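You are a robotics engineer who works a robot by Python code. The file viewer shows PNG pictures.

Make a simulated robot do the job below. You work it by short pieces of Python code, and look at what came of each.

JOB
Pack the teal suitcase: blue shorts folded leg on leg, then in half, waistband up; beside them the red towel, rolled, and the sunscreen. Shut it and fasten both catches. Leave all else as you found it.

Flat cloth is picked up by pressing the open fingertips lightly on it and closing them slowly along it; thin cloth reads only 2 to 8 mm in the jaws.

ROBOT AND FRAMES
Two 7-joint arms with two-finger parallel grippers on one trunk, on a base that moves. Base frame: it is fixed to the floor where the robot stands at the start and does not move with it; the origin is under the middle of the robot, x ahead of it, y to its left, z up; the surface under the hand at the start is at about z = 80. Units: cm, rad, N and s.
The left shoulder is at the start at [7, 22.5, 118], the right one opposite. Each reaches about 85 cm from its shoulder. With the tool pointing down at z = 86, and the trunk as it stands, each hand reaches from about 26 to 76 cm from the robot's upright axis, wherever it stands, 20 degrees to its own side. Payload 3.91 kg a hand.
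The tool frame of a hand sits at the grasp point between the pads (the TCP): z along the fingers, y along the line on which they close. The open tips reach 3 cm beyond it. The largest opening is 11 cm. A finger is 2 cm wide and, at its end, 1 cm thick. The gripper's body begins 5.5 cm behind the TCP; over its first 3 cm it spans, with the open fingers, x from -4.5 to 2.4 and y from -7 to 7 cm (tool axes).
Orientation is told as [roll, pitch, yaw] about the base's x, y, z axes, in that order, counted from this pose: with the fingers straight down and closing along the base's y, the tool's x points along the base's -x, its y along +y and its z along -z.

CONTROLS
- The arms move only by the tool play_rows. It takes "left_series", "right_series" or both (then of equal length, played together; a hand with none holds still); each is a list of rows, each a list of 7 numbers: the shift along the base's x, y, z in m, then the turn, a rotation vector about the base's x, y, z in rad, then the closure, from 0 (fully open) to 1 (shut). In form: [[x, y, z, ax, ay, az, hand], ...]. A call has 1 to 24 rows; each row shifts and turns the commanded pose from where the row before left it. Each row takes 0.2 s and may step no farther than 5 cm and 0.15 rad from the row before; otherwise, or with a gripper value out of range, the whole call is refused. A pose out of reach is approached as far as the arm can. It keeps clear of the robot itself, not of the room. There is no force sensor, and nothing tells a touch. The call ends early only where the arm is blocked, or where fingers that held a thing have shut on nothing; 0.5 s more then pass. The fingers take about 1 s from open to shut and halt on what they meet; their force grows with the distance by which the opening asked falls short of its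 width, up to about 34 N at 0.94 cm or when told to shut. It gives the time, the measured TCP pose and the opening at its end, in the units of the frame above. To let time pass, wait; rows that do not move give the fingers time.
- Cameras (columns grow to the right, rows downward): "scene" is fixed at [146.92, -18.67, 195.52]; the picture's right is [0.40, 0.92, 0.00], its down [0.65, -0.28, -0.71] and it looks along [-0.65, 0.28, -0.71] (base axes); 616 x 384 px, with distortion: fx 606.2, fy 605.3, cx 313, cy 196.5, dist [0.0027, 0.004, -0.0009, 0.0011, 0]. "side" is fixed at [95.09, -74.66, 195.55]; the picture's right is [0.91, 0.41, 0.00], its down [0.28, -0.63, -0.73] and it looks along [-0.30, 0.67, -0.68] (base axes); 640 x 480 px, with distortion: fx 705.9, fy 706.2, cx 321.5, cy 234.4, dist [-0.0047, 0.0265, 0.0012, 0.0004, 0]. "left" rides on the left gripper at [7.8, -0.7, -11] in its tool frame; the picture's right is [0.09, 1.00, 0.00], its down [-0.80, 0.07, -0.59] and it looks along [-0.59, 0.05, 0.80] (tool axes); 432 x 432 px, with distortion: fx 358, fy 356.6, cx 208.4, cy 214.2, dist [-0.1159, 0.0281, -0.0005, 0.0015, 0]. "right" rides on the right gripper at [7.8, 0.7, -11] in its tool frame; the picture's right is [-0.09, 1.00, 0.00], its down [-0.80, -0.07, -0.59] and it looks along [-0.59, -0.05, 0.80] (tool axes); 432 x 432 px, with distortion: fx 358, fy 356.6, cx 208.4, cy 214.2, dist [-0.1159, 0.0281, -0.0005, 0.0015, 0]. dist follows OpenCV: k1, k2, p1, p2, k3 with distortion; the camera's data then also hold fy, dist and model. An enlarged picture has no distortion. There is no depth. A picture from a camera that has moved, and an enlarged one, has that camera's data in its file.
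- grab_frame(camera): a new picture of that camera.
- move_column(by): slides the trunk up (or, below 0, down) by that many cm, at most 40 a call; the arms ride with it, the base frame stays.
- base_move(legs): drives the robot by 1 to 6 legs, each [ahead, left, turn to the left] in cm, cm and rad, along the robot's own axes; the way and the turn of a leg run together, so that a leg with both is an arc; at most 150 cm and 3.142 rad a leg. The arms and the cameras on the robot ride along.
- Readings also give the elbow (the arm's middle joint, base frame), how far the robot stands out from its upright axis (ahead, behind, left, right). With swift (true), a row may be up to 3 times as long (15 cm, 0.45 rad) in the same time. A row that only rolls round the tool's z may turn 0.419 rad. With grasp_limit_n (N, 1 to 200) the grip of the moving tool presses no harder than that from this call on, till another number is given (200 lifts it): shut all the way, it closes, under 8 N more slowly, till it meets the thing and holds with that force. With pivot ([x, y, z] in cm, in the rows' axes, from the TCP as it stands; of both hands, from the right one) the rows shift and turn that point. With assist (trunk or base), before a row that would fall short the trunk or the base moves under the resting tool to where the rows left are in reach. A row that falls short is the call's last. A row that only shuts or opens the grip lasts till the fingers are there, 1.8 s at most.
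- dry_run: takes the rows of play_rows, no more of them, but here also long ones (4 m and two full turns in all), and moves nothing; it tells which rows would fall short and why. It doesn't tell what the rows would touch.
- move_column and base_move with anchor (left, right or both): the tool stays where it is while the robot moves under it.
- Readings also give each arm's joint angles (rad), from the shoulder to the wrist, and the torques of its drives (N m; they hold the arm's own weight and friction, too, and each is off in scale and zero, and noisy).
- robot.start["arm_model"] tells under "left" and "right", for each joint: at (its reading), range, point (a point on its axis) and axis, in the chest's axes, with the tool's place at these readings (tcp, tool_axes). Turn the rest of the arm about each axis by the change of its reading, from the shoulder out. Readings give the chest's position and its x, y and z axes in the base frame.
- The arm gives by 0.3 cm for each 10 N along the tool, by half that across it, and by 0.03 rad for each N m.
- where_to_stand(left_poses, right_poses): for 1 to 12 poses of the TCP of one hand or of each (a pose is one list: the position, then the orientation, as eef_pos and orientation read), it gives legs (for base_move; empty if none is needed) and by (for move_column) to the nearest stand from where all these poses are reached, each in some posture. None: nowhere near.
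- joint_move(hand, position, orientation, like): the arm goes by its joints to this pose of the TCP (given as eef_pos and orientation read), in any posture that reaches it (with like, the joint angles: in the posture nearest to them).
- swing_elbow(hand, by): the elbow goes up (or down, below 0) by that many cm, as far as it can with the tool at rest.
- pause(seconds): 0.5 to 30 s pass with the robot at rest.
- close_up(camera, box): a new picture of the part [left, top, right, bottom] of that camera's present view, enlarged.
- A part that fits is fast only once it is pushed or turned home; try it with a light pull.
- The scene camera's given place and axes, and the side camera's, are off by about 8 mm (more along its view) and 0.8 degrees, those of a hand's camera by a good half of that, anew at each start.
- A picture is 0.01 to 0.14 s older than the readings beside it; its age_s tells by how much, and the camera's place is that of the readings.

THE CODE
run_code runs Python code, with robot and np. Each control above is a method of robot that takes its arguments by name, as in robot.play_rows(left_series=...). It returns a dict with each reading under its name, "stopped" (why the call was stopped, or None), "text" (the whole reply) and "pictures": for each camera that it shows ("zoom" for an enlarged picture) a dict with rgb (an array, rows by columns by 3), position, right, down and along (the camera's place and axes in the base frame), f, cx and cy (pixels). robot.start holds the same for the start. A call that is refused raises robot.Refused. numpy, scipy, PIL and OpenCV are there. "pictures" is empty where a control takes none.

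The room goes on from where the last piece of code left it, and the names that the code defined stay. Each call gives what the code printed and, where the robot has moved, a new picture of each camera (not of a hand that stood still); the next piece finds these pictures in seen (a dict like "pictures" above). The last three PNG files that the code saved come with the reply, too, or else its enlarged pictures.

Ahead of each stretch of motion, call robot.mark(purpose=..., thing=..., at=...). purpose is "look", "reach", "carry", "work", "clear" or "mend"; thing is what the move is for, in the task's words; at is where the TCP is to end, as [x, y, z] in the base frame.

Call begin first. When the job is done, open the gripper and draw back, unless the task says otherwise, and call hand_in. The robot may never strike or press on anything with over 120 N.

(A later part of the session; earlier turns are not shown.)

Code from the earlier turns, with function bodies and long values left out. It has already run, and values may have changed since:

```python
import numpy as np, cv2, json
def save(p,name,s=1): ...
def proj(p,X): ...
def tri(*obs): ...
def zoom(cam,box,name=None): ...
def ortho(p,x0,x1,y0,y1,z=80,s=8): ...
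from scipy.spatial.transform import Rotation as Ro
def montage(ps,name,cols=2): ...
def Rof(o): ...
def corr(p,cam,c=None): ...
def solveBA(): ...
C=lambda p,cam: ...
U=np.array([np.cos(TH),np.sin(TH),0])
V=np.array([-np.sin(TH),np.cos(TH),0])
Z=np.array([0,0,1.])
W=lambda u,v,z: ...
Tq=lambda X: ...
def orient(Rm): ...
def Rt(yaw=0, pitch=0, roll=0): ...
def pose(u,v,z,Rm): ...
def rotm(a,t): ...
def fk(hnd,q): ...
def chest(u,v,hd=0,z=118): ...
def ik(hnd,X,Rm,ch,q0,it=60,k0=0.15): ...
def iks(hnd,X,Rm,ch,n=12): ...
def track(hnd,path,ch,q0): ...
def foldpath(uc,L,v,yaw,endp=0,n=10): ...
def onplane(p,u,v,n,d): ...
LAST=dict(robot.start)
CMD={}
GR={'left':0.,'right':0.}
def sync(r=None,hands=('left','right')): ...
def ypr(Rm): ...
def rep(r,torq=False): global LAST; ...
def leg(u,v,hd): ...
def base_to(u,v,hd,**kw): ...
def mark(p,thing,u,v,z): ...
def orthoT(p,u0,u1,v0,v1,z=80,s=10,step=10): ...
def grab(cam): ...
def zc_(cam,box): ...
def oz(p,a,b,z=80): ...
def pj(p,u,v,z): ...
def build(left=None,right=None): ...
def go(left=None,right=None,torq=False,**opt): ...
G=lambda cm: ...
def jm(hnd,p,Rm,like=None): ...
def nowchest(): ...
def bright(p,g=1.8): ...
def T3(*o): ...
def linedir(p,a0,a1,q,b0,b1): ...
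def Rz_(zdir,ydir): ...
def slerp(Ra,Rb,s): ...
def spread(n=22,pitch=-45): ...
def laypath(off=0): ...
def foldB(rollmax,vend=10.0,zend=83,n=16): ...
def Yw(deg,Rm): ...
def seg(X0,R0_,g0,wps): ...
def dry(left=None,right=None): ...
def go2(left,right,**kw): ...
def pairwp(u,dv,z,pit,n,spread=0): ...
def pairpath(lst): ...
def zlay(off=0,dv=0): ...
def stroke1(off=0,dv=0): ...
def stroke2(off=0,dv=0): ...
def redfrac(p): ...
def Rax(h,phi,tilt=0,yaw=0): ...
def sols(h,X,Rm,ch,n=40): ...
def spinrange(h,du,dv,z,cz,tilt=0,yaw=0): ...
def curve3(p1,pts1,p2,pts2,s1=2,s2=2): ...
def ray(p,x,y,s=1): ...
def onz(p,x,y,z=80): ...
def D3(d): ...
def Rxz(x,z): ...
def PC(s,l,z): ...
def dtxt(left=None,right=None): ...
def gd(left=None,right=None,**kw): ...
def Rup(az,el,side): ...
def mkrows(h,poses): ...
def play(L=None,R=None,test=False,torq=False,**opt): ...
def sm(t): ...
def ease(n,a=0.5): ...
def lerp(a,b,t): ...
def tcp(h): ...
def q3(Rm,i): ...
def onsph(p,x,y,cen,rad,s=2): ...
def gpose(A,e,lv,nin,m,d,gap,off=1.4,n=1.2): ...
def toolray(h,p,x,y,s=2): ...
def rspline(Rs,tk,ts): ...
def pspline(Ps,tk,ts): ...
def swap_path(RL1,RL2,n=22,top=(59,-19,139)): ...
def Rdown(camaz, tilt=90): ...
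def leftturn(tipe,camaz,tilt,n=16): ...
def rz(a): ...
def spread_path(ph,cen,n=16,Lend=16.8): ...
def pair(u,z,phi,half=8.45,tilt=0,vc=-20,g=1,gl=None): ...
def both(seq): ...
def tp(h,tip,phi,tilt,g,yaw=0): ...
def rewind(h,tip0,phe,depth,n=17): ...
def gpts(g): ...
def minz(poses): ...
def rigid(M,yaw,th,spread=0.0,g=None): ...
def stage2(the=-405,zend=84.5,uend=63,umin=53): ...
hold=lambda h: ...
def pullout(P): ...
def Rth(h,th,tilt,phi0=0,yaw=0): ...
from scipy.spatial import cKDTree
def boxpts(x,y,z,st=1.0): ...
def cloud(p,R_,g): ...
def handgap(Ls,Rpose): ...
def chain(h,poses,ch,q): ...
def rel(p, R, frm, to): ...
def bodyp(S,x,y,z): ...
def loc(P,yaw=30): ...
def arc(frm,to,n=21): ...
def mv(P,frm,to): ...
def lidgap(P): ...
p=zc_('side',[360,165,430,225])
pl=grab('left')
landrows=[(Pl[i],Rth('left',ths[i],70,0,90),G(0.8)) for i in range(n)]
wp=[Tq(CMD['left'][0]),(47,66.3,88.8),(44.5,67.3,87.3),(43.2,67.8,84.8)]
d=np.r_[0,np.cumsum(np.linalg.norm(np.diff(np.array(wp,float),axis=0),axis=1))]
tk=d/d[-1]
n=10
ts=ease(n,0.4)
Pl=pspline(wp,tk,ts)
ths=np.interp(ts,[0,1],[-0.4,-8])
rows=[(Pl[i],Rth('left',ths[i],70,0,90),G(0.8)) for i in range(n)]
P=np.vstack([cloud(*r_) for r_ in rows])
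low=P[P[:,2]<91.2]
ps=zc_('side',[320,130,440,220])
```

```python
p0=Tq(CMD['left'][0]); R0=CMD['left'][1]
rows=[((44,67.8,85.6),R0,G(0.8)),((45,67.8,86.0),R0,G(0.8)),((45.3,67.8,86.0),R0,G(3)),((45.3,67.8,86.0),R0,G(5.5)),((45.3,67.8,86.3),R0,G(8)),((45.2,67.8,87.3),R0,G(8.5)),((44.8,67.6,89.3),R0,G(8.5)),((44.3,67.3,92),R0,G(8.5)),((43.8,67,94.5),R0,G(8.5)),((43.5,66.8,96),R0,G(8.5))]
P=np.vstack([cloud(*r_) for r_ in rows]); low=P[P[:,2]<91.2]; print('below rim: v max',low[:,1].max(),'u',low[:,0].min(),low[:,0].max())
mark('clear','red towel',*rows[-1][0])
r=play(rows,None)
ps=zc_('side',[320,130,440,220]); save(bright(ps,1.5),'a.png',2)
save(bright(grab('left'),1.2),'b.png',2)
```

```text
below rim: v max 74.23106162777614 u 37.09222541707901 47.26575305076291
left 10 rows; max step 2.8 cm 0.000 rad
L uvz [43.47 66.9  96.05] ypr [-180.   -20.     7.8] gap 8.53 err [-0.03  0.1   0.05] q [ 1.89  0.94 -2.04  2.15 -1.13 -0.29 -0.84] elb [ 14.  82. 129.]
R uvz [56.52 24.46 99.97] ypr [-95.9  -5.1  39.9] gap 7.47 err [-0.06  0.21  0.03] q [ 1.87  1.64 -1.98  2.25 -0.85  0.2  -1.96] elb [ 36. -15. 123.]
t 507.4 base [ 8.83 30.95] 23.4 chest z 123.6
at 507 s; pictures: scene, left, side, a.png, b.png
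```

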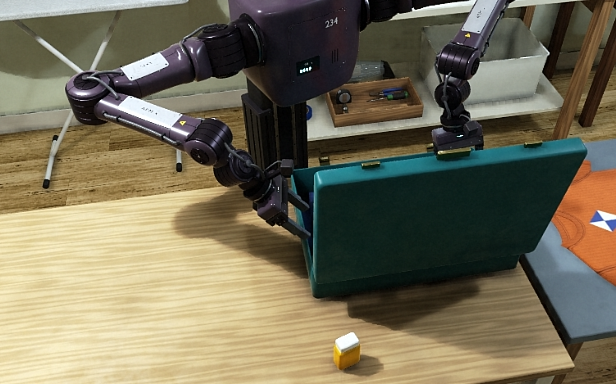

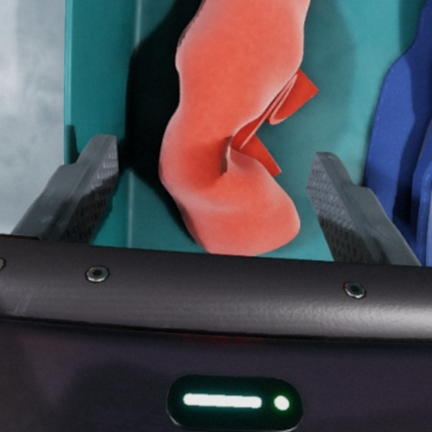

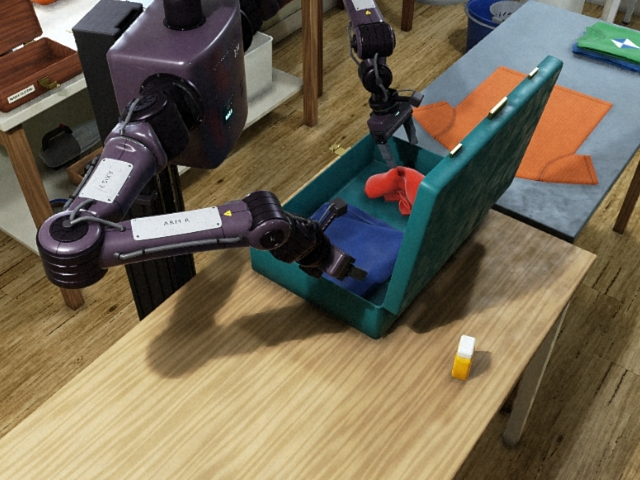

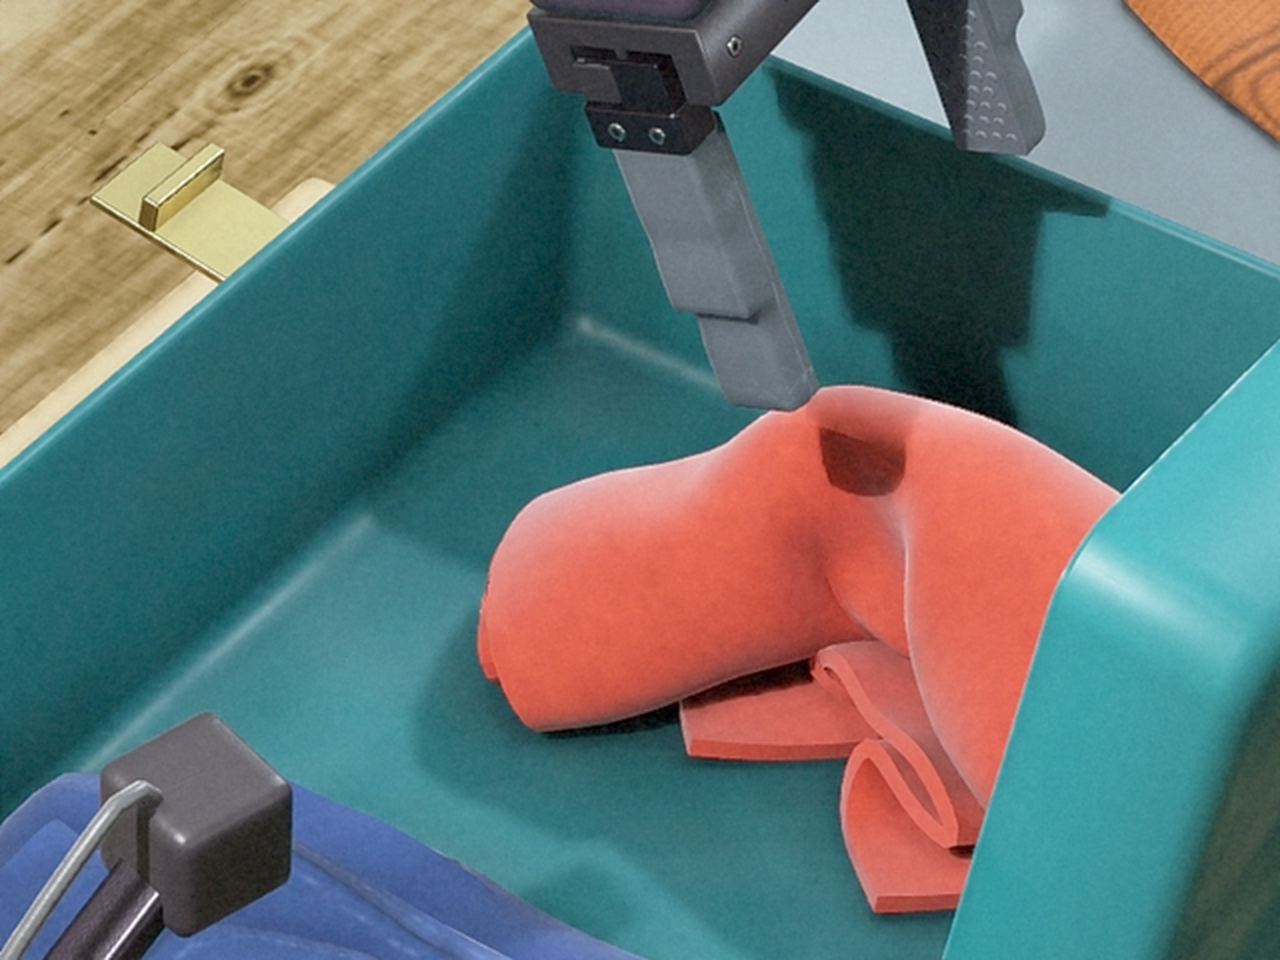

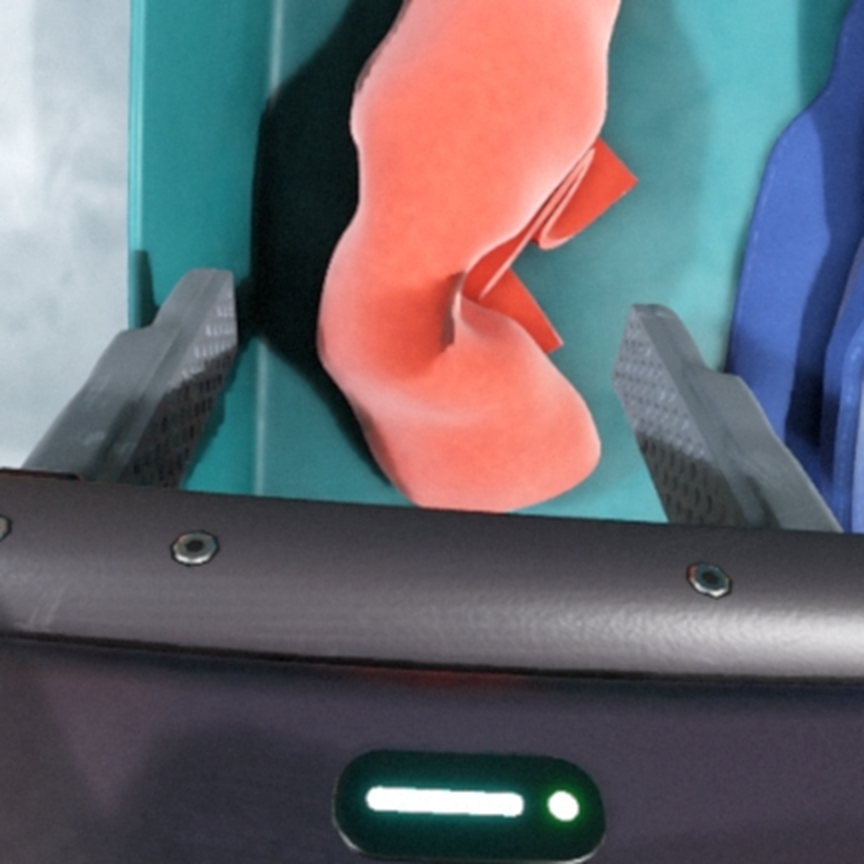

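```python
pl=grab('left')
for nm,(x,y) in [('ne bot',(535,728)),('ne inner',(484,676)),('ne in2',(480,620)),('ne top',(540,495)),('top2',(700,455)),('mid top',(850,386)),('far top',(1118,492)),('corner n',(688,755)),('corner f',(876,910))]:
    print(nm,[np.round(oz(ps,x/2,y/2,z),1) for z in (80.6,82,84,86,88)])
print()
for nm,(x,y) in [('ne -v',(598,450)),('ne e',(520,510)),('ne +v',(420,505)),('ne+v2',(370,430)),('mid +v',(318,340)),('+v far',(352,120)),('+v far2',(405,0)),('-v far',(608,100)),('-v far2',(618,0)),('corner n',(562,348)),('corner f',(636,181)),('wall/floor',(262,400)),('rim',(130,150)),('shorts',(730,340)),('shorts2',(790,130))]:
    print(nm,[np.round(oz(pl,x/2,y/2,z),1) for z in (80.6,82,84,86,90.5)])
print(T3((ps,688,742,2),(pl,562,348,2)),T3((ps,876,900,2),(pl,636,181,2)))
p=zc_('left',[130,120,330,270]); save(bright(p,1.0),'a.png',2)
p=zc_('side',[355,160,415,205]); save(bright(p,1.4),'b.png',2)
```

```text
ne bot [array([39.2, 62.4, 80.6]), array([40., 61., 82.]), array([41.3, 59. , 84. ]), array([42.5, 57. , 86. ]), array([43.7, 55. , 88. ])]
ne inner [array([37.2, 63.3, 80.6]), array([38.1, 61.9, 82. ]), array([39.3, 59.9, 84. ]), array([40.6, 57.8, 86. ]), array([41.8, 55.8, 88. ])]
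ne in2 [array([36. , 64.9, 80.6]), array([36.8, 63.5, 82. ]), array([38.1, 61.5, 84. ]), array([39.4, 59.4, 86. ]), array([40.7, 57.4, 88. ])]
ne top [array([34.5, 69.7, 80.6]), array([35.4, 68.2, 82. ]), array([36.7, 66.1, 84. ]), array([38., 64., 86.]), array([39.3, 61.9, 88. ])]
top2 [array([36.8, 73.3, 80.6]), array([37.7, 71.8, 82. ]), array([38.9, 69.6, 84. ]), array([40.2, 67.4, 86. ]), array([41.4, 65.2, 88. ])]
mid top [array([38.3, 77.8, 80.6]), array([39.1, 76.2, 82. ]), array([40.4, 74. , 84. ]), array([41.6, 71.7, 86. ]), array([42.8, 69.4, 88. ])]
far top [array([45.7, 78.1, 80.6]), array([46.5, 76.6, 82. ]), array([47.6, 74.3, 84. ]), array([48.7, 72. , 86. ]), array([49.8, 69.7, 88. ])]
corner n [array([42.6, 63.7, 80.6]), array([43.4, 62.3, 82. ]), array([44.6, 60.3, 84. ]), array([45.7, 58.3, 86. ]), array([46.9, 56.3, 88. ])]
corner f [array([49. , 61.7, 80.6]), array([49.7, 60.4, 82. ]), array([50.8, 58.4, 84. ]), array([51.8, 56.4, 86. ]), array([52.9, 54.4, 88. ])]

ne -v [array([38.4, 61.1, 80.6]), array([38.8, 61.3, 82. ]), array([39.4, 61.7, 84. ]), array([40., 62., 86.]), array([41.3, 62.8, 90.5])]
ne e [array([35.4, 63.9, 80.6]), array([36., 64., 82.]), array([36.8, 64.2, 84. ]), array([37.6, 64.3, 86. ]), array([39.4, 64.6, 90.5])]
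ne +v [array([35.1, 68.1, 80.6]), array([35.7, 68. , 82. ]), array([36.5, 67.9, 84. ]), array([37.3, 67.7, 86. ]), array([39.2, 67.4, 90.5])]
ne+v2 [array([38.2, 70.5, 80.6]), array([38.6, 70.3, 82. ]), array([39.2, 70. , 84. ]), array([39.8, 69.6, 86. ]), array([41.2, 68.9, 90.5])]
mid +v [array([41.8, 72.9, 80.6]), array([42. , 72.5, 82. ]), array([42.4, 72.1, 84. ]), array([42.7, 71.6, 86. ]), array([43.5, 70.5, 90.5])]
+v far [array([50.4, 72. , 80.6]), array([50.2, 71.7, 82. ]), array([49.9, 71.3, 84. ]), array([49.7, 70.9, 86. ]), array([49.1, 69.9, 90.5])]
+v far2 [array([54.8, 70.3, 80.6]), array([54.4, 70.1, 82. ]), array([53.8, 69.8, 84. ]), array([53.2, 69.5, 86. ]), array([52. , 68.8, 90.5])]
-v far [array([51.8, 62.6, 80.6]), array([51.5, 62.8, 82. ]), array([51.2, 63. , 84. ]), array([50.8, 63.2, 86. ]), array([50. , 63.8, 90.5])]
-v far2 [array([55.2, 62.7, 80.6]), array([54.8, 62.8, 82. ]), array([54.2, 63.1, 84. ]), array([53.6, 63.3, 86. ]), array([52.3, 63.8, 90.5])]
corner n [array([42.4, 63.1, 80.6]), array([42.6, 63.3, 82. ]), array([43. , 63.5, 84. ]), array([43.3, 63.7, 86. ]), array([44. , 64.1, 90.5])]
corner f [array([49. , 61.2, 80.6]), array([48.9, 61.4, 82. ]), array([48.7, 61.8, 84. ]), array([48.6, 62.1, 86. ]), array([48.2, 62.9, 90.5])]
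wall/floor [array([39. , 75.2, 80.6]), array([39.4, 74.7, 82. ]), array([39.9, 74.1, 84. ]), array([40.5, 73.4, 86. ]), array([41.7, 72. , 90.5])]
rim [array([48.8, 81.1, 80.6]), array([48.7, 80.3, 82. ]), array([48.6, 79.3, 84. ]), array([48.4, 78.2, 86. ]), array([48.1, 75.8, 90.5])]
shorts [array([43.4, 56.7, 80.6]), array([43.6, 57.2, 82. ]), array([43.8, 57.8, 84. ]), array([44.1, 58.5, 86. ]), array([44.6, 59.9, 90.5])]
shorts2 [array([51.4, 55.9, 80.6]), array([51.1, 56.4, 82. ]), array([50.8, 57.1, 84. ]), array([50.5, 57.8, 86. ]), array([49.8, 59.4, 90.5])]
(array([42.7 , 63.25, 81.45]), [0.14, 0.14]) (array([49.03, 61.35, 81.24]), [0.11, 0.11])
at 507 s; pictures: a.png, b.png
```

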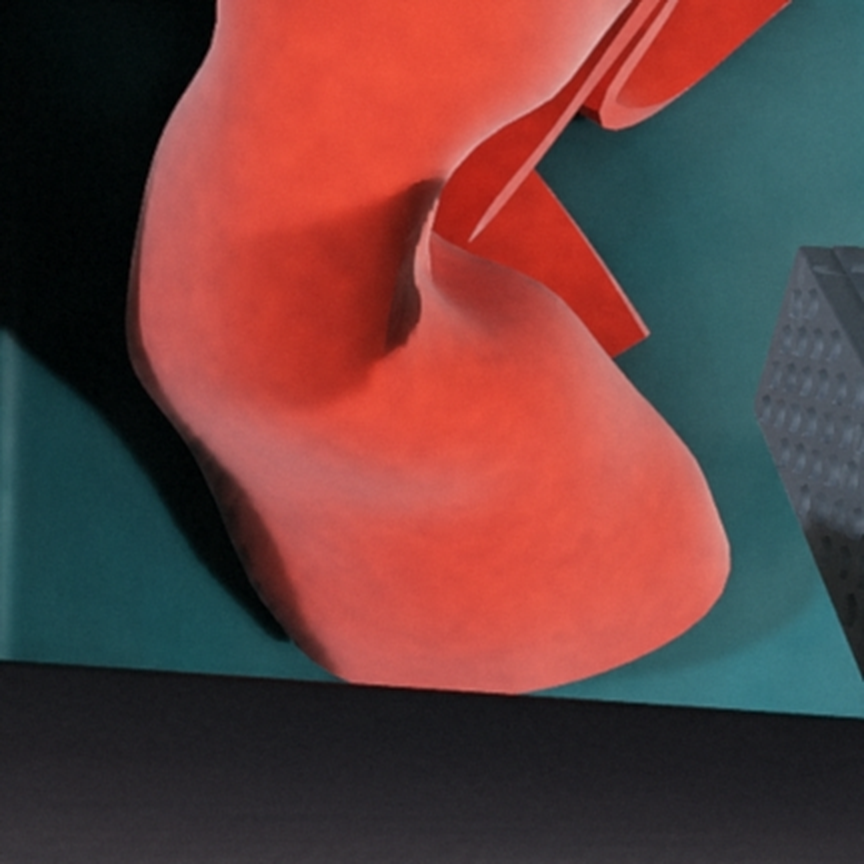

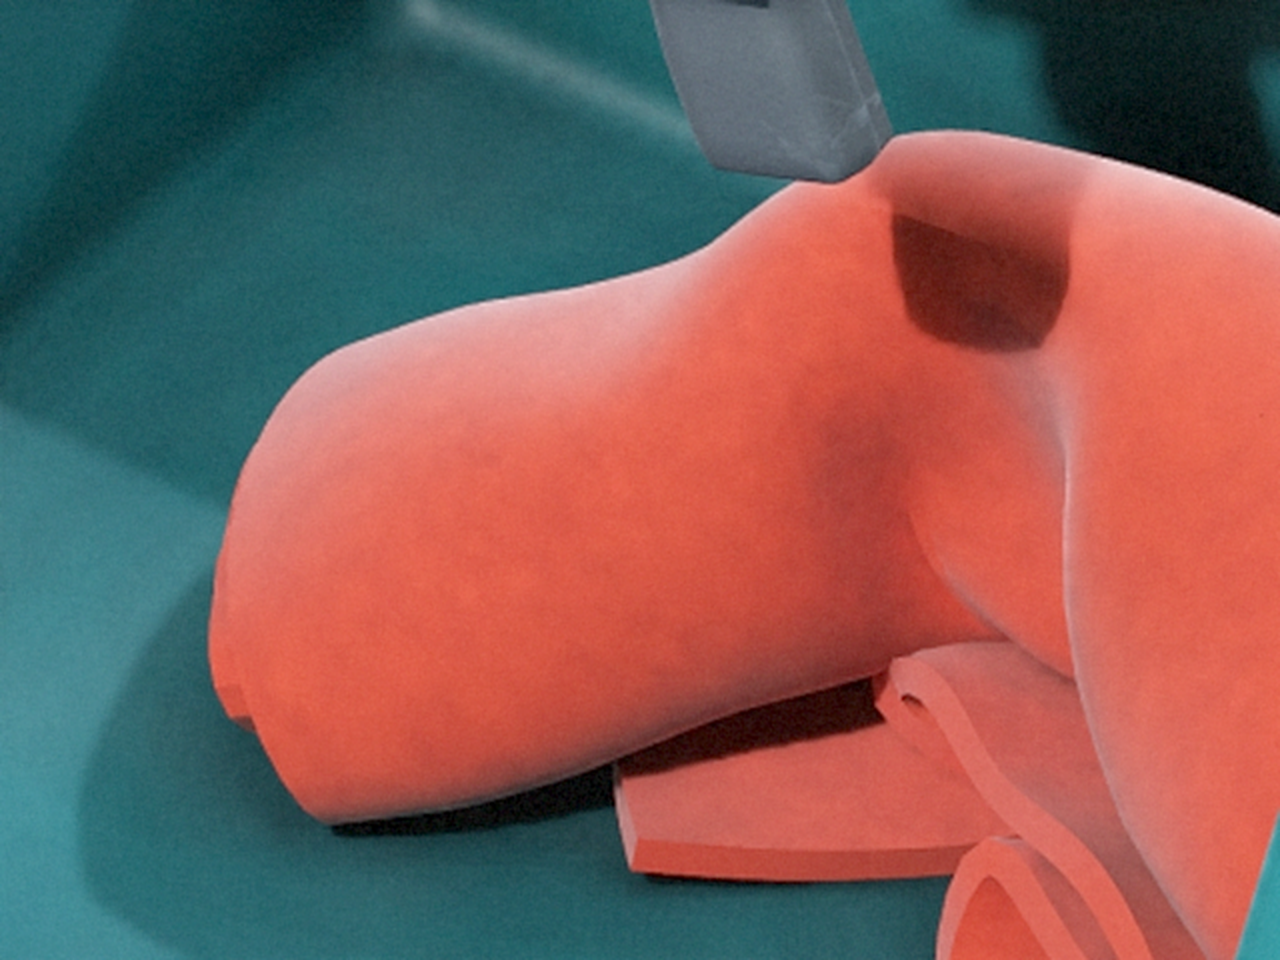

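```python
def Rdir(camdeg,lean=0,side=0):
    # tool down, camera toward the horizontal direction camdeg (0=+u, 90=+v); lean>0: fingertips toward the camera side; side>0: fingertips toward +90deg from it
    a=np.radians(camdeg); x=np.cos(a)*U+np.sin(a)*V; z=-Z; y=np.cross(z,x); n_=np.cross(Z,x)
    R0=np.stack([x,y,z],1)
    return rotm(x,np.radians(side))@rotm(n_,np.radians(-lean))@R0
print(np.round(q3(Rdir(0,20,8),2),2),np.round(q3(CMD['left'][1],2),2),np.round(q3(Rdir(0,20,8),0),2),np.round(q3(CMD['left'][1],0),2))
chN=nowchest()
def seg(a,b,n=12): return np.linspace(a,b,n)
def armpts(P):
    P=np.array([Tq(p) for p in P]); return np.vstack([seg(P[1],P[3]),seg(P[3],P[5]),seg(P[5],P[6],3)])
def walk(h,poses,q,ch=None,sub=6):
    ch=ch or nowchest(); out=[]; p0,R0=poses[0]
    for p,R in poses[1:]:
        Rs=rspline([R0,R],[0,1],np.arange(1,sub+1)/sub)
        for k in range(sub):
            q,e,a,P=ik(h,W(*(np.array(p0)+(np.array(p)-np.array(p0))*(k+1)/sub)),Rs[k],ch,q,25,0.03)
        out.append((q,e,a,P)); p0,R0=p,R
    return out
qL=np.array(LAST['left_joint angles']); qR=np.array(LAST['right_joint angles'])
Lp=[(tcp('left'),CMD['left'][1]),((55,66.5,95),Rdir(-12,10)),((55,66.5,84.8),Rdir(-12,10)),((57.5,56,96),Rdir(0,15)),((57.5,65,84.8),Rdir(0,15))]
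Rp_=[(tcp('right'),CMD['right'][1]),((48,45,98),Rdir(150,0,-15)),((39.3,65.3,95),Rdir(225,-10)),((39.3,65.3,84.8),Rdir(225,-10)),((37.5,56,96),Rdir(180,0)),((37.5,65,84.8),Rdir(180,0))]
oL=walk('left',Lp,qL); oR=walk('right',Rp_,qR)
for o in oL: print('L',np.round(o[0],2),'%.2f'%o[1],np.round(Tq(o[3][3])),np.round(Tq(o[3][5])))
for o in oR: print('R',np.round(o[0],2),'%.2f'%o[1],np.round(Tq(o[3][3])),np.round(Tq(o[3][5])))
for a,b in zip(oL,oR[1:]):
    print('axis gap %.1f'%cKDTree(armpts(a[3])).query(armpts(b[3]))[0].min())
```

```text
[ 0.34  0.13 -0.93] [ 0.34  0.13 -0.93] [ 0.94 -0.05  0.34] [ 0.94 -0.05  0.34]
L [ 1.73  0.57 -1.9   1.48 -1.17  0.1  -1.25] 0.00 [ 24.  78. 127.] [ 52.  67. 114.]
L [ 1.48  0.53 -1.87  1.35 -1.05 -0.04 -1.36] 0.00 [ 25.  77. 121.] [ 52.  67. 104.]
L [ 1.65  0.38 -1.75  1.53 -1.23 -0.09 -0.83] 0.00 [ 29.  74. 126.] [ 53.  56. 114.]
L [ 1.44  0.49 -1.82  1.34 -1.   -0.15 -1.15] 0.00 [ 26.  76. 120.] [ 53.  65. 103.]
R [ 1.83  0.46 -1.85  2.05 -1.17 -0.07 -2.2 ] 0.00 [ 53.  13. 130.] [ 46.  41. 116.]
R [ 2.23 -0.37 -2.22  1.62 -0.56  0.36 -2.92] 3.72 [ 40.  33. 140.] [ 37.  58. 115.]
R [ 1.97 -0.37 -2.3   1.6  -0.58  0.12 -2.92] 5.90 [ 43.  34. 133.] [ 37.  56. 106.]
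R [ 1.95 -0.2  -1.96  1.62 -1.09  0.35 -2.48] 0.00 [ 46.  31. 134.] [ 37.  56. 115.]
R [ 1.28 -0.37 -1.67  0.96 -1.38 -0.22 -2.98] 1.50 [ 43.  35. 116.] [ 38.  63. 104.]
axis gap 14.1
axis gap 15.9
axis gap 9.7
axis gap 9.7
at 507 s; pictures: none, as the robot has not moved
```

```python
Lp=[(tcp('left'),CMD['left'][1]),((39.7,66,94),Rdir(33,10)),((39.7,66,84.8),Rdir(33,10)),((37,56,96),Rdir(0,0)),((37,65,84.8),Rdir(0,0))]
Rp_=[(tcp('right'),CMD['right'][1]),((54,45,100),Rdir(40,25,15)),((55,66,95),Rdir(-10,12,12)),((55,66,84.8),Rdir(-10,12,12)),((57.5,56,96),Rdir(0,15,12)),((57.5,65,84.8),Rdir(0,15,12))]
oL=walk('left',Lp,qL); oR=walk('right',Rp_,qR)
for o in oL: print('L',np.round(o[0],2),'%.2f'%o[1],np.round(Tq(o[3][3])),np.round(Tq(o[3][5])))
for o in oR: print('R',np.round(o[0],2),'%.2f'%o[1],np.round(Tq(o[3][3])),np.round(Tq(o[3][5])))
def lidgap2(P):
    # distance to the lid's inner panel / rim walls (thin shell)
    a=np.array([4.4,33.3]);a/=np.linalg.norm(a);nn=np.array([a[1],-a[0]])
    d=P[:,[0,2]]-np.array([65.6,91]); return -(d@nn)[(d@a>-1)&(P[:,1]>25.5)].max() if ((d@a>-1)&(P[:,1]>25.5)).any() else 99
for a,b,l_,r_ in zip(oL,oR[1:],Lp[1:],Rp_[2:]):
    print('axis gap %.1f'%cKDTree(armpts(a[3])).query(armpts(b[3]))[0].min(),'hand gap',handgap([(l_[0],l_[1],0.1)],(r_[0],r_[1],0.1)),'lid rim plane %.1f'%lidgap2(cloud(r_[0],r_[1],0.1)))
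```

```text
L [ 1.78  0.9  -1.94  2.11 -1.29 -0.16 -0.22] 0.00 [ 16.  82. 127.] [ 37.  64. 113.]
L [ 1.49  0.87 -1.93  1.97 -1.14 -0.37 -0.35] 0.00 [ 17.  82. 121.] [ 37.  64. 104.]
L [ 1.84  0.66 -1.91  2.19 -1.31  0.08 -0.47] 0.00 [ 22.  79. 130.] [ 37.  56. 115.]
L [ 1.58  0.85 -2.03  1.96 -1.15 -0.16 -0.9 ] 0.00 [ 17.  82. 123.] [ 37.  65. 104.]
R [ 1.65  0.74 -1.68  2.05 -1.05 -0.21 -0.54] 0.00 [ 53.   5. 126.] [ 51.  36. 117.]
R [ 1.59 -0.29 -1.77  0.83 -1.26 -0.08  0.17] 0.00 [ 46.  33. 124.] [ 50.  63. 113.]
R [ 1.34 -0.35 -1.76  0.62 -1.12 -0.24 -0.01] 0.00 [ 44.  34. 117.] [ 50.  63. 103.]
R [ 1.6   0.14 -1.7   1.39 -1.27 -0.22  0.09] 0.00 [ 52.  22. 124.] [ 53.  52. 114.]
R [ 1.36 -0.26 -1.78  0.71 -1.06 -0.24 -0.18] 0.00 [ 46.  33. 117.] [ 53.  61. 103.]
axis gap 13.6 hand gap [1.3] lid rim plane 4.6
axis gap 13.4 hand gap [1.1] lid rim plane 3.3
axis gap 16.1 hand gap [2.6] lid rim plane 2.6
axis gap 16.1 hand gap [2.6] lid rim plane 1.2
at 507 s; pictures: none, as the robot has not moved
```

```python
def path(h,wps,n,a=0.6,g=None):
    # wps: list of (uvz,R); starts from the commanded pose
    P=[Tq(CMD[h][0])]+[np.array(w[0],float) for w in wps]; Rs=[CMD[h][1]]+[w[1] for w in wps]
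    d=[max(np.linalg.norm(P[i+1]-P[i]),25*np.linalg.norm(Ro.from_matrix(Rs[i+1]@Rs[i].T).as_rotvec()),1e-3) for i in range(len(wps))]
    tk=np.r_[0,np.cumsum(d)]/sum(d); ts=np.clip(ease(n,a),0,1); tk[-1]=1
    Pp=pspline(P,tk,ts) if len(P)>2 else P[0]+(P[1]-P[0])*ts[:,None]
    Rr=rspline(Rs,tk,ts); g0=GR[h]; g1=g0 if g is None else g
    return [(Pp[i],Rr[i],g0+(g1-g0)*min(1,(i+1)/(0.7*n))) for i in range(n)]
RLn=Rdir(33,15,0); RRf=Rdir(-10,10,18)
n=20
Lr=path('left',[((39.2,65.7,93),RLn)],n,g=G(10))
Rr=path('right',[((53,44,100),Rdir(35,25,20)),((55,63,94),RRf)],n,g=G(10))
print('hands',[handgap([Lr[i]],Rr[i])[0] for i in range(10,n,1)])
print('lid',[round(lidgap2(cloud(*r_)),1) for r_ in Rr])
print('min z',[round(cloud(*r_)[:,2].min(),1) for r_ in Rr])
play(Lr,Rr,test=True)
```

```text
hands [np.float64(9.9), np.float64(8.3), np.float64(7.5), np.float64(6.8), np.float64(6.6), np.float64(5.7), np.float64(5.3), np.float64(4.7), np.float64(4.6), np.float64(4.7)]
lid [np.float64(4.3), np.float64(4.5), np.float64(4.8), np.float64(5.2), np.float64(5.7), np.float64(6.1), np.float64(6.6), np.float64(7.2), np.float64(7.6), np.float64(7.2), np.float64(6.9), np.float64(6.7), np.float64(6.5), np.float64(6.2), np.float64(5.9), np.float64(5.7), np.float64(5.4), np.float64(5.0), np.float64(4.6), np.float64(4.2)]
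min z [np.float64(96.9), np.float64(96.8), np.float64(96.6), np.float64(96.3), np.float64(96.1), np.float64(95.9), np.float64(95.6), np.float64(95.4), np.float64(95.1), np.float64(94.9), np.float64(94.7), np.float64(94.3), np.float64(93.7), np.float64(92.9), np.float64(92.1), np.float64(91.3), np.float64(90.6), np.float64(89.9), np.float64(89.3), np.float64(88.9)]
left 20 rows; max step 0.3 cm 0.039 rad
right 20 rows; max step 2.5 cm 0.109 rad
every row is in reach
at 507 s; pictures: scene, side
```

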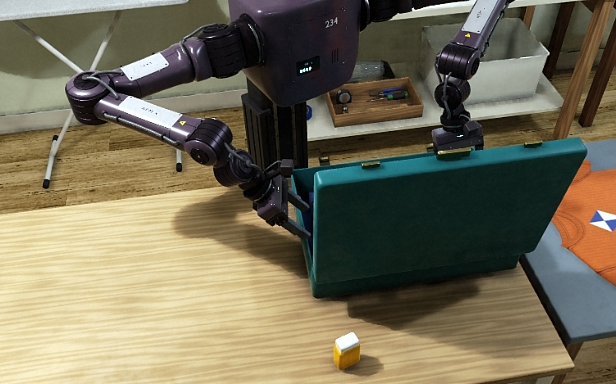

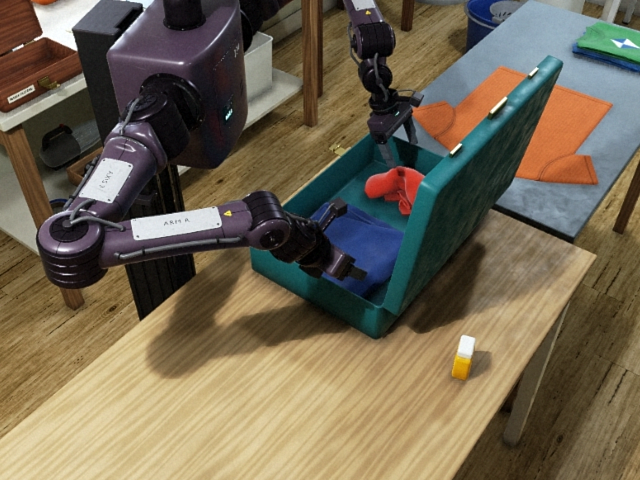

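```python
mark('mend','red towel',39.7,66,84.8)
r=play(Lr,Rr)
pr=grab('right'); save(bright(pr,1.2),'a.png',2)
pl=grab('left'); save(bright(pl,1.2),'b.png',2)
```

```text
left 20 rows; max step 0.3 cm 0.039 rad
right 20 rows; max step 2.5 cm 0.109 rad
L uvz [39.13 65.81 92.95] ypr [-146.3  -12.5    8.4] gap 10.01 err [-0.07  0.11 -0.05] q [ 1.8   0.92 -2.01  2.2  -1.24 -0.3  -0.16] elb [ 15.  82. 127.]
R uvz [54.88 63.16 94.03] ypr [170.4 -12.9  16.1] gap 10.07 err [-0.12  0.16  0.03] q [ 1.61 -0.05 -1.78  1.21 -1.13 -0.15  0.3 ] elb [ 50.  28. 124.]
t 512.6 base [ 8.83 30.95] 23.4 chest z 123.64
at 513 s; pictures: scene, right, left, side, a.png, b.png
```

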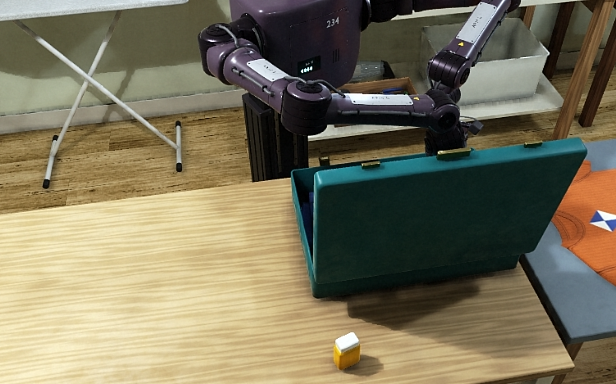

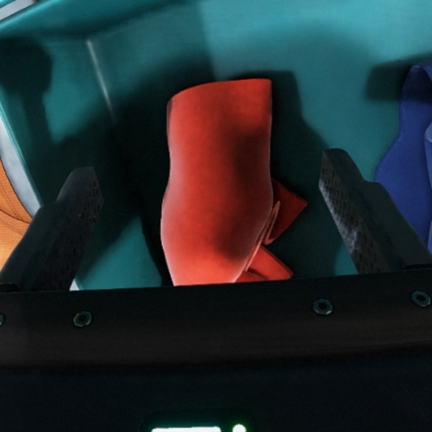

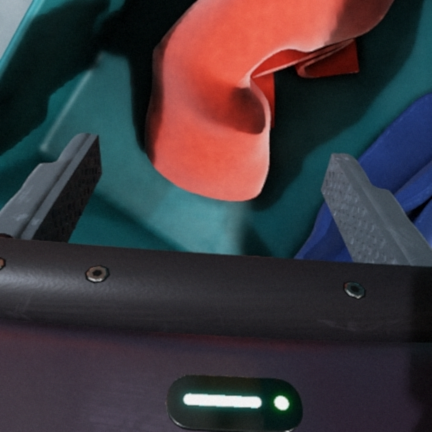

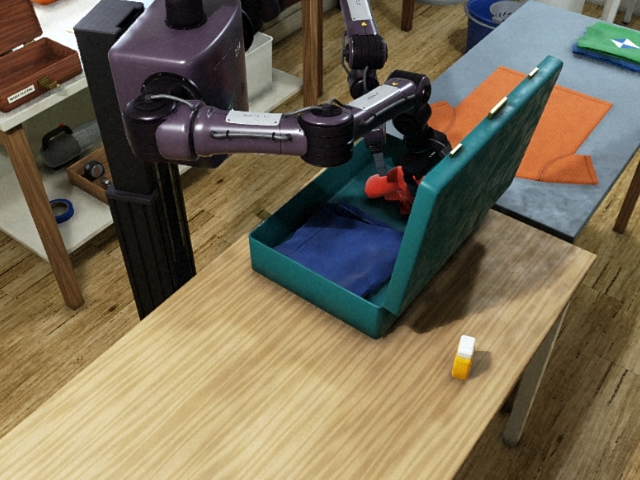

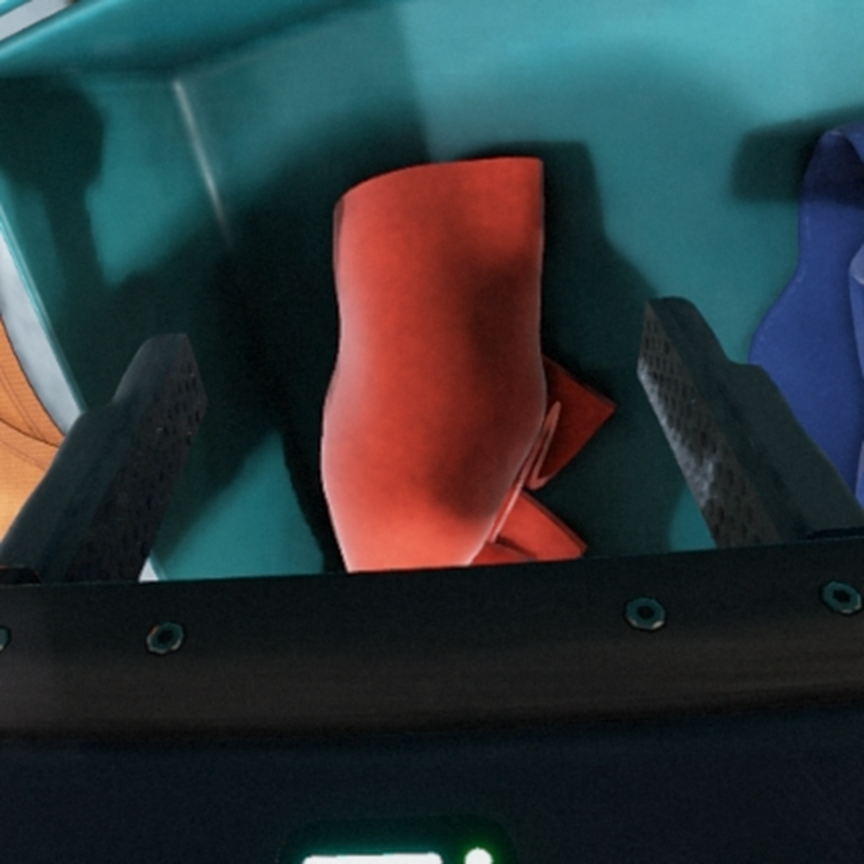

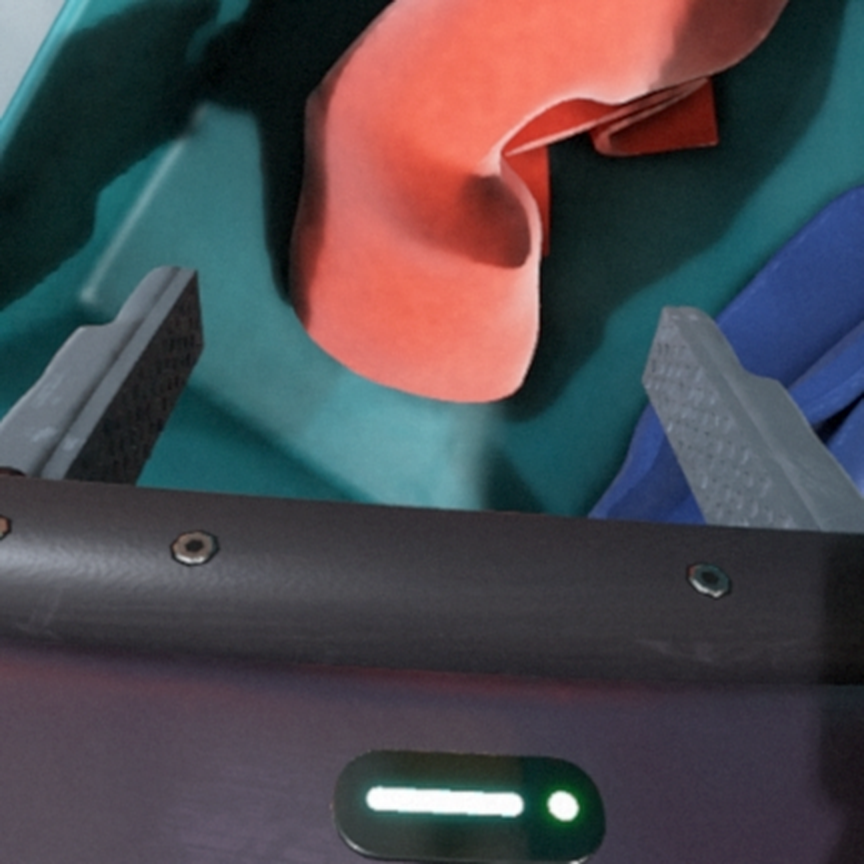

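```python
for nm,(x,y) in [('fe +v',(338,205)),('fe mid',(440,163)),('fe -v',(541,158)),('+v 2',(340,330)),('-v 2',(541,300)),('+v 3',(322,450)),('-v 3',(546,400)),('corner f',(615,406)),('back-left floor',(178,82)),('shorts',(750,360)),('shorts b',(820,140))]:
    print(nm,[np.round(oz(pr,x/2,y/2,z),1) for z in (80.6,82,84,86)])
print()
for nm,(x,y) in [('ne -v',(522,385)),('ne e',(420,395)),('ne +v',(308,335)),('+v2',(292,250)),('-v2',(541,260)),('+v3',(307,105)),('kink in',(497,152)),('corner f',(717,143)),('front-left floor',(88,300))]:
    print(nm,[np.round(oz(pl,x/2,y/2,z),1) for z in (80.6,82,84,86)])
print(T3((pr,615,406,2),(pl,717,143,2)))
print('ne -v',T3((pl,515,395,2),(ps,535,728,2)))
p=zc_('right',[130,50,330,250]); save(bright(p,1.5),'a.png',2)
p=zc_('side',[345,150,425,210]); save(bright(p,1.4),'b.png',2)
```

```text
fe +v [array([58. , 70.2, 80.6]), array([58.1, 69.5, 82. ]), array([58.3, 68.5, 84. ]), array([58.4, 67.5, 86. ])]
fe mid [array([58.6, 66. , 80.6]), array([58.7, 65.5, 82. ]), array([58.8, 64.9, 84. ]), array([58.9, 64.2, 86. ])]
fe -v [array([58. , 62.5, 80.6]), array([58.1, 62.3, 82. ]), array([58.3, 61.9, 84. ]), array([58.4, 61.5, 86. ])]
+v 2 [array([53.2, 71.7, 80.6]), array([53.6, 70.9, 82. ]), array([54.1, 69.8, 84. ]), array([54.7, 68.6, 86. ])]
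-v 2 [array([53.2, 63.4, 80.6]), array([53.6, 63.1, 82. ]), array([54.1, 62.7, 84. ]), array([54.7, 62.2, 86. ])]
+v 3 [array([47.9, 74.3, 80.6]), array([48.6, 73.4, 82. ]), array([49.6, 72. , 84. ]), array([50.5, 70.7, 86. ])]
-v 3 [array([49.3, 64. , 80.6]), array([49.9, 63.6, 82. ]), array([50.7, 63.1, 84. ]), array([51.6, 62.6, 86. ])]
corner f [array([48.8, 61.4, 80.6]), array([49.4, 61.2, 82. ]), array([50.3, 60.9, 84. ]), array([51.2, 60.7, 86. ])]
back-left floor [array([63.9, 75.3, 80.6]), array([63.7, 74.3, 82. ]), array([63.3, 72.9, 84. ]), array([63. , 71.5, 86. ])]
shorts [array([50. , 56.7, 80.6]), array([50.6, 56.7, 82. ]), array([51.4, 56.8, 84. ]), array([52.2, 56.9, 86. ])]
shorts b [array([56.9, 54.1, 80.6]), array([57.1, 54.3, 82. ]), array([57.3, 54.6, 84. ]), array([57.6, 54.9, 86. ])]

ne -v [array([38.6, 60.7, 80.6]), array([38.8, 61.1, 82. ]), array([39.1, 61.8, 84. ]), array([39.4, 62.4, 86. ])]
ne e [array([36. , 63.4, 80.6]), array([36.3, 63.7, 82. ]), array([36.9, 64.1, 84. ]), array([37.4, 64.6, 86. ])]
ne +v [array([35.4, 68. , 80.6]), array([35.8, 68. , 82. ]), array([36.3, 68.1, 84. ]), array([36.9, 68.1, 86. ])]
+v2 [array([37.5, 70.1, 80.6]), array([37.8, 70. , 82. ]), array([38.2, 69.9, 84. ]), array([38.6, 69.8, 86. ])]
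-v2 [array([42.4, 63.1, 80.6]), array([42.4, 63.4, 82. ]), array([42.4, 63.9, 84. ]), array([42.4, 64.3, 86. ])]
+v3 [array([41.6, 72.4, 80.6]), array([41.7, 72.2, 82. ]), array([41.7, 71.9, 84. ]), array([41.8, 71.6, 86. ])]
kink in [array([44.2, 66.6, 80.6]), array([44.1, 66.7, 82. ]), array([44. , 66.9, 84. ]), array([43.8, 67.1, 86. ])]
corner f [array([49.1, 61. , 80.6]), array([48.7, 61.4, 82. ]), array([48.2, 62.1, 84. ]), array([47.6, 62.7, 86. ])]
front-left floor [array([31.7, 75. , 80.6]), array([32.3, 74.7, 82. ]), array([33.1, 74.2, 84. ]), array([34. , 73.7, 86. ])]
(array([48.98, 61.27, 81.22]), [0.11, 0.11])
ne -v (array([39.03, 61.29, 81.7 ]), [0.77, 0.77])
at 513 s; pictures: a.png, b.png
```

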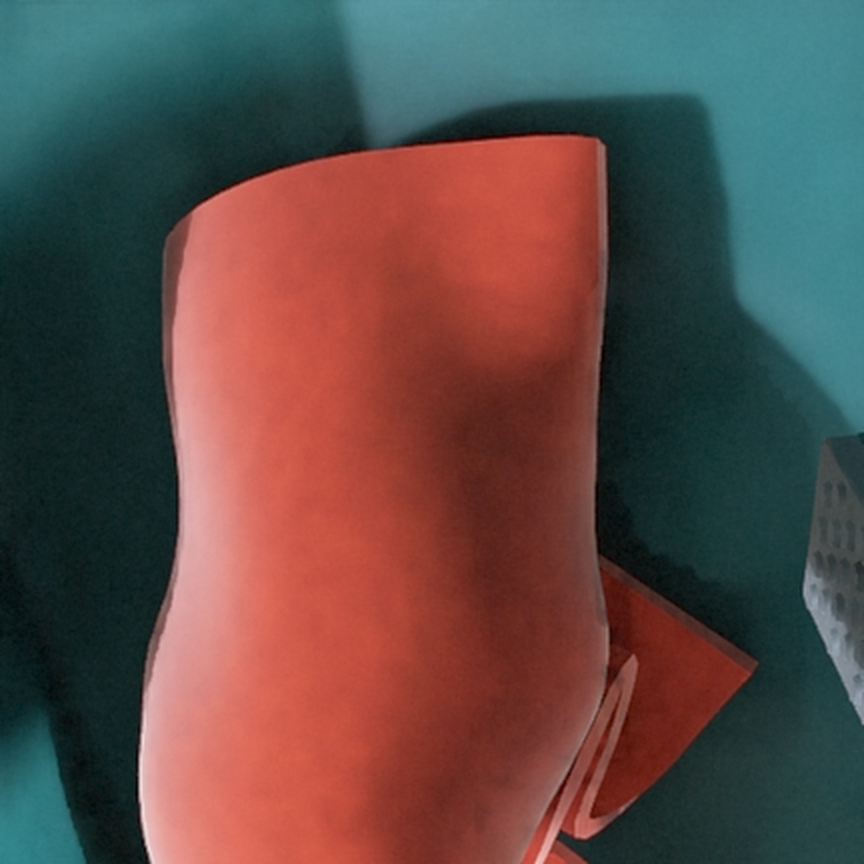

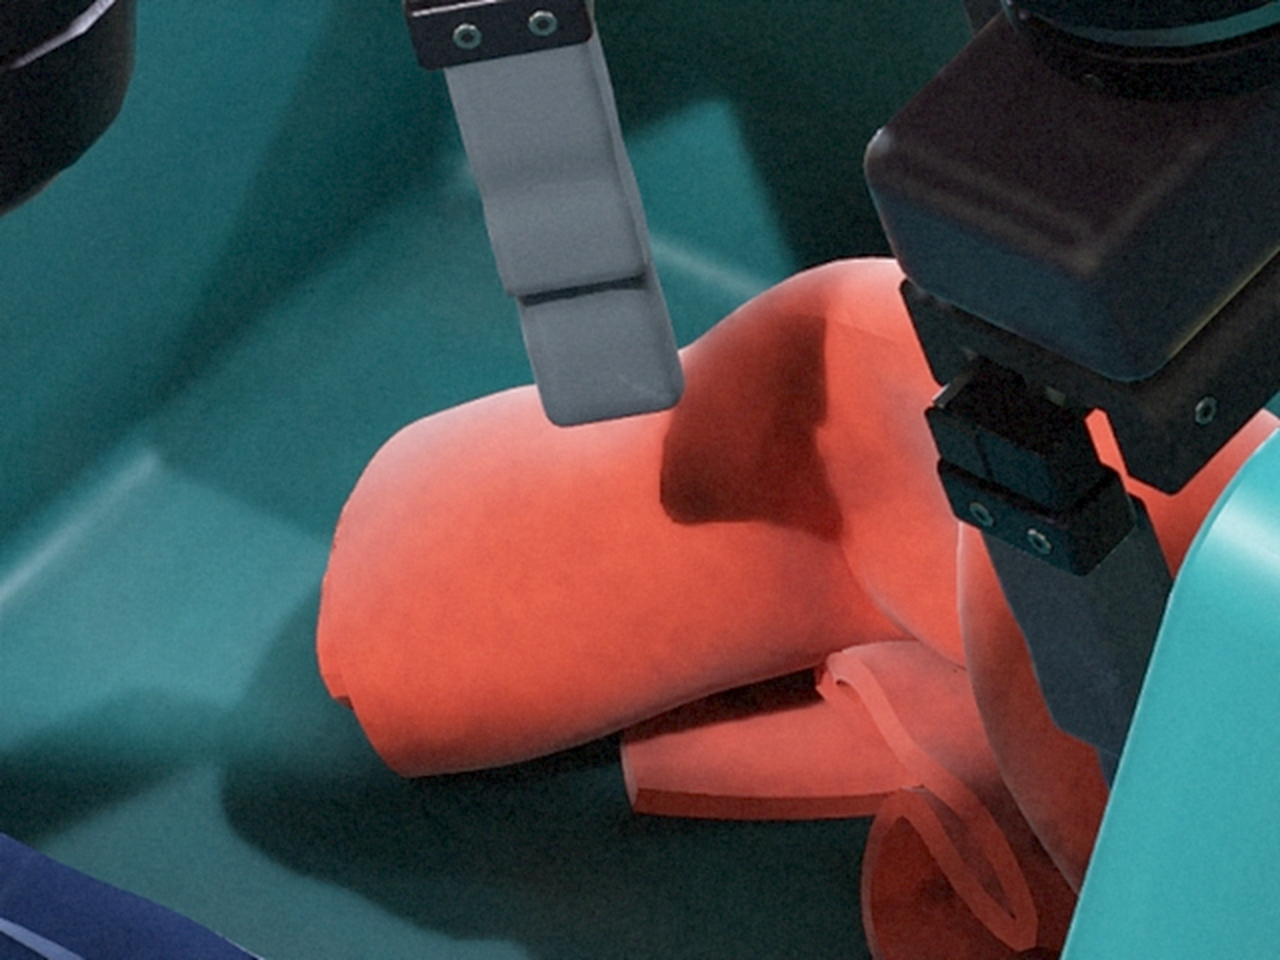

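```python
RLn=Rdir(30,16,-3); RRf=Rdir(-9,8,11)
pLg=np.array([39.3,65.85,84.9]); pRg=np.array([55.4,66.2,85.0])
n=8
Lr=path('left',[((39.3,65.85,89),RLn),(pLg,RLn)],n,g=G(9.6))
Rr=path('right',[((55.3,65.6,90),RRf),(pRg,RRf)],n,g=G(9.6))
for g in (7,4,0.8,0.8,0.8):
    Lr.append((pLg,RLn,G(g))); Rr.append((pRg+np.array([0,0,-0.15 if g>5 else -0.35]),RRf,G(g)))
print('hands',[handgap([Lr[i]],Rr[i])[0] for i in range(len(Lr))])
print('lid',[round(lidgap2(cloud(*r_)),1) for r_ in Rr])
print('min z',[round(cloud(*r_)[:,2].min(),1) for r_ in Rr],[round(cloud(*r_)[:,2].min(),1) for r_ in Lr])
P=np.vstack([cloud(*r_) for r_ in Lr+Rr]); low=P[P[:,2]<91.2]; print('below rim: v max',low[:,1].max(),'u',low[:,0].min(),low[:,0].max())
play(Lr,Rr,test=True)
```

```text
hands [np.float64(4.3), np.float64(3.9), np.float64(3.7), np.float64(3.9), np.float64(3.8), np.float64(3.8), np.float64(3.8), np.float64(3.8), np.float64(3.8), np.float64(3.8), np.float64(3.8), np.float64(3.8), np.float64(3.8)]
lid [np.float64(4.0), np.float64(3.6), np.float64(3.1), np.float64(2.7), np.float64(2.5), np.float64(2.2), np.float64(2.1), np.float64(2.0), np.float64(1.9), np.float64(1.9), np.float64(1.9), np.float64(1.9), np.float64(1.9)]
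min z [np.float64(88.5), np.float64(87.7), np.float64(86.7), np.float64(85.6), np.float64(84.1), np.float64(82.7), np.float64(81.5), np.float64(80.7), np.float64(80.8), np.float64(80.9), np.float64(81.2), np.float64(81.2), np.float64(81.2)] [np.float64(89.2), np.float64(88.1), np.float64(86.9), np.float64(85.4), np.float64(84.2), np.float64(83.0), np.float64(82.0), np.float64(81.4), np.float64(81.5), np.float64(81.5), np.float64(81.6), np.float64(81.6), np.float64(81.6)]
below rim: v max 73.27467878810641 u 32.332322688651615 57.88847495569354
left 13 rows; max step 1.3 cm 0.024 rad
right 13 rows; max step 1.5 cm 0.039 rad
every row is in reach
at 513 s; pictures: scene, side
```

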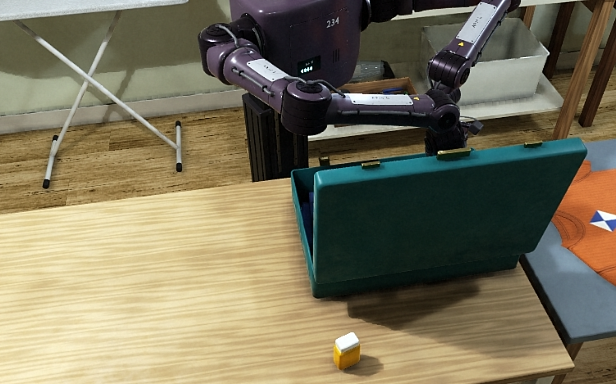

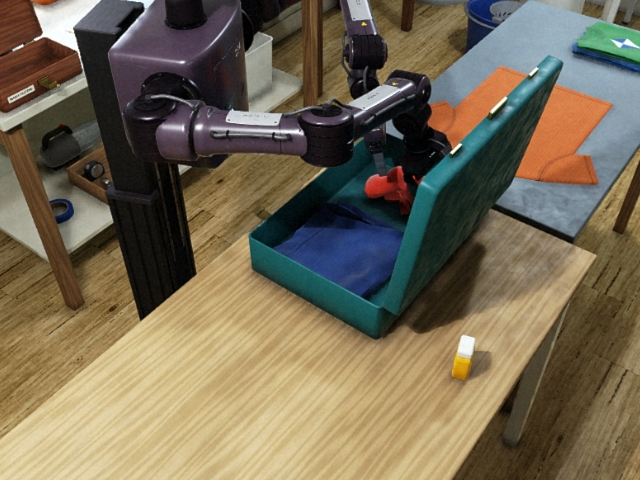

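```python
pRg=np.array([55.4,66.2,85.15])
Lr=path('left',[((39.3,65.85,89),RLn),(pLg,RLn)],8,g=G(9.6))
Rr=path('right',[((55.3,65.6,90),RRf),(pRg,RRf)],8,g=G(9.6))
r=play(Lr,Rr)
p=zc_('side',[345,150,425,210]); save(bright(p,1.5),'b.png',2)
```

```text
left 8 rows; max step 1.3 cm 0.024 rad
right 8 rows; max step 1.5 cm 0.040 rad
L uvz [39.19 65.97 84.88] ypr [-148.6  -15.4    5.9] gap 9.61 err [-0.11  0.12 -0.02] q [ 1.62  0.93 -2.12  2.09 -0.94 -0.47 -0.4 ] elb [ 15.  83. 124.]
R uvz [55.29 66.28 85.16] ypr [171.2  -9.6   9.5] gap 9.77 err [-0.11  0.08  0.01] q [ 1.03 -0.31 -0.9   0.6  -1.09 -0.99 -0.65] elb [ 43.  32. 110.]
t 516.8 base [ 8.83 30.95] 23.4 chest z 123.71
at 517 s; pictures: scene, right, left, side, b.png
```

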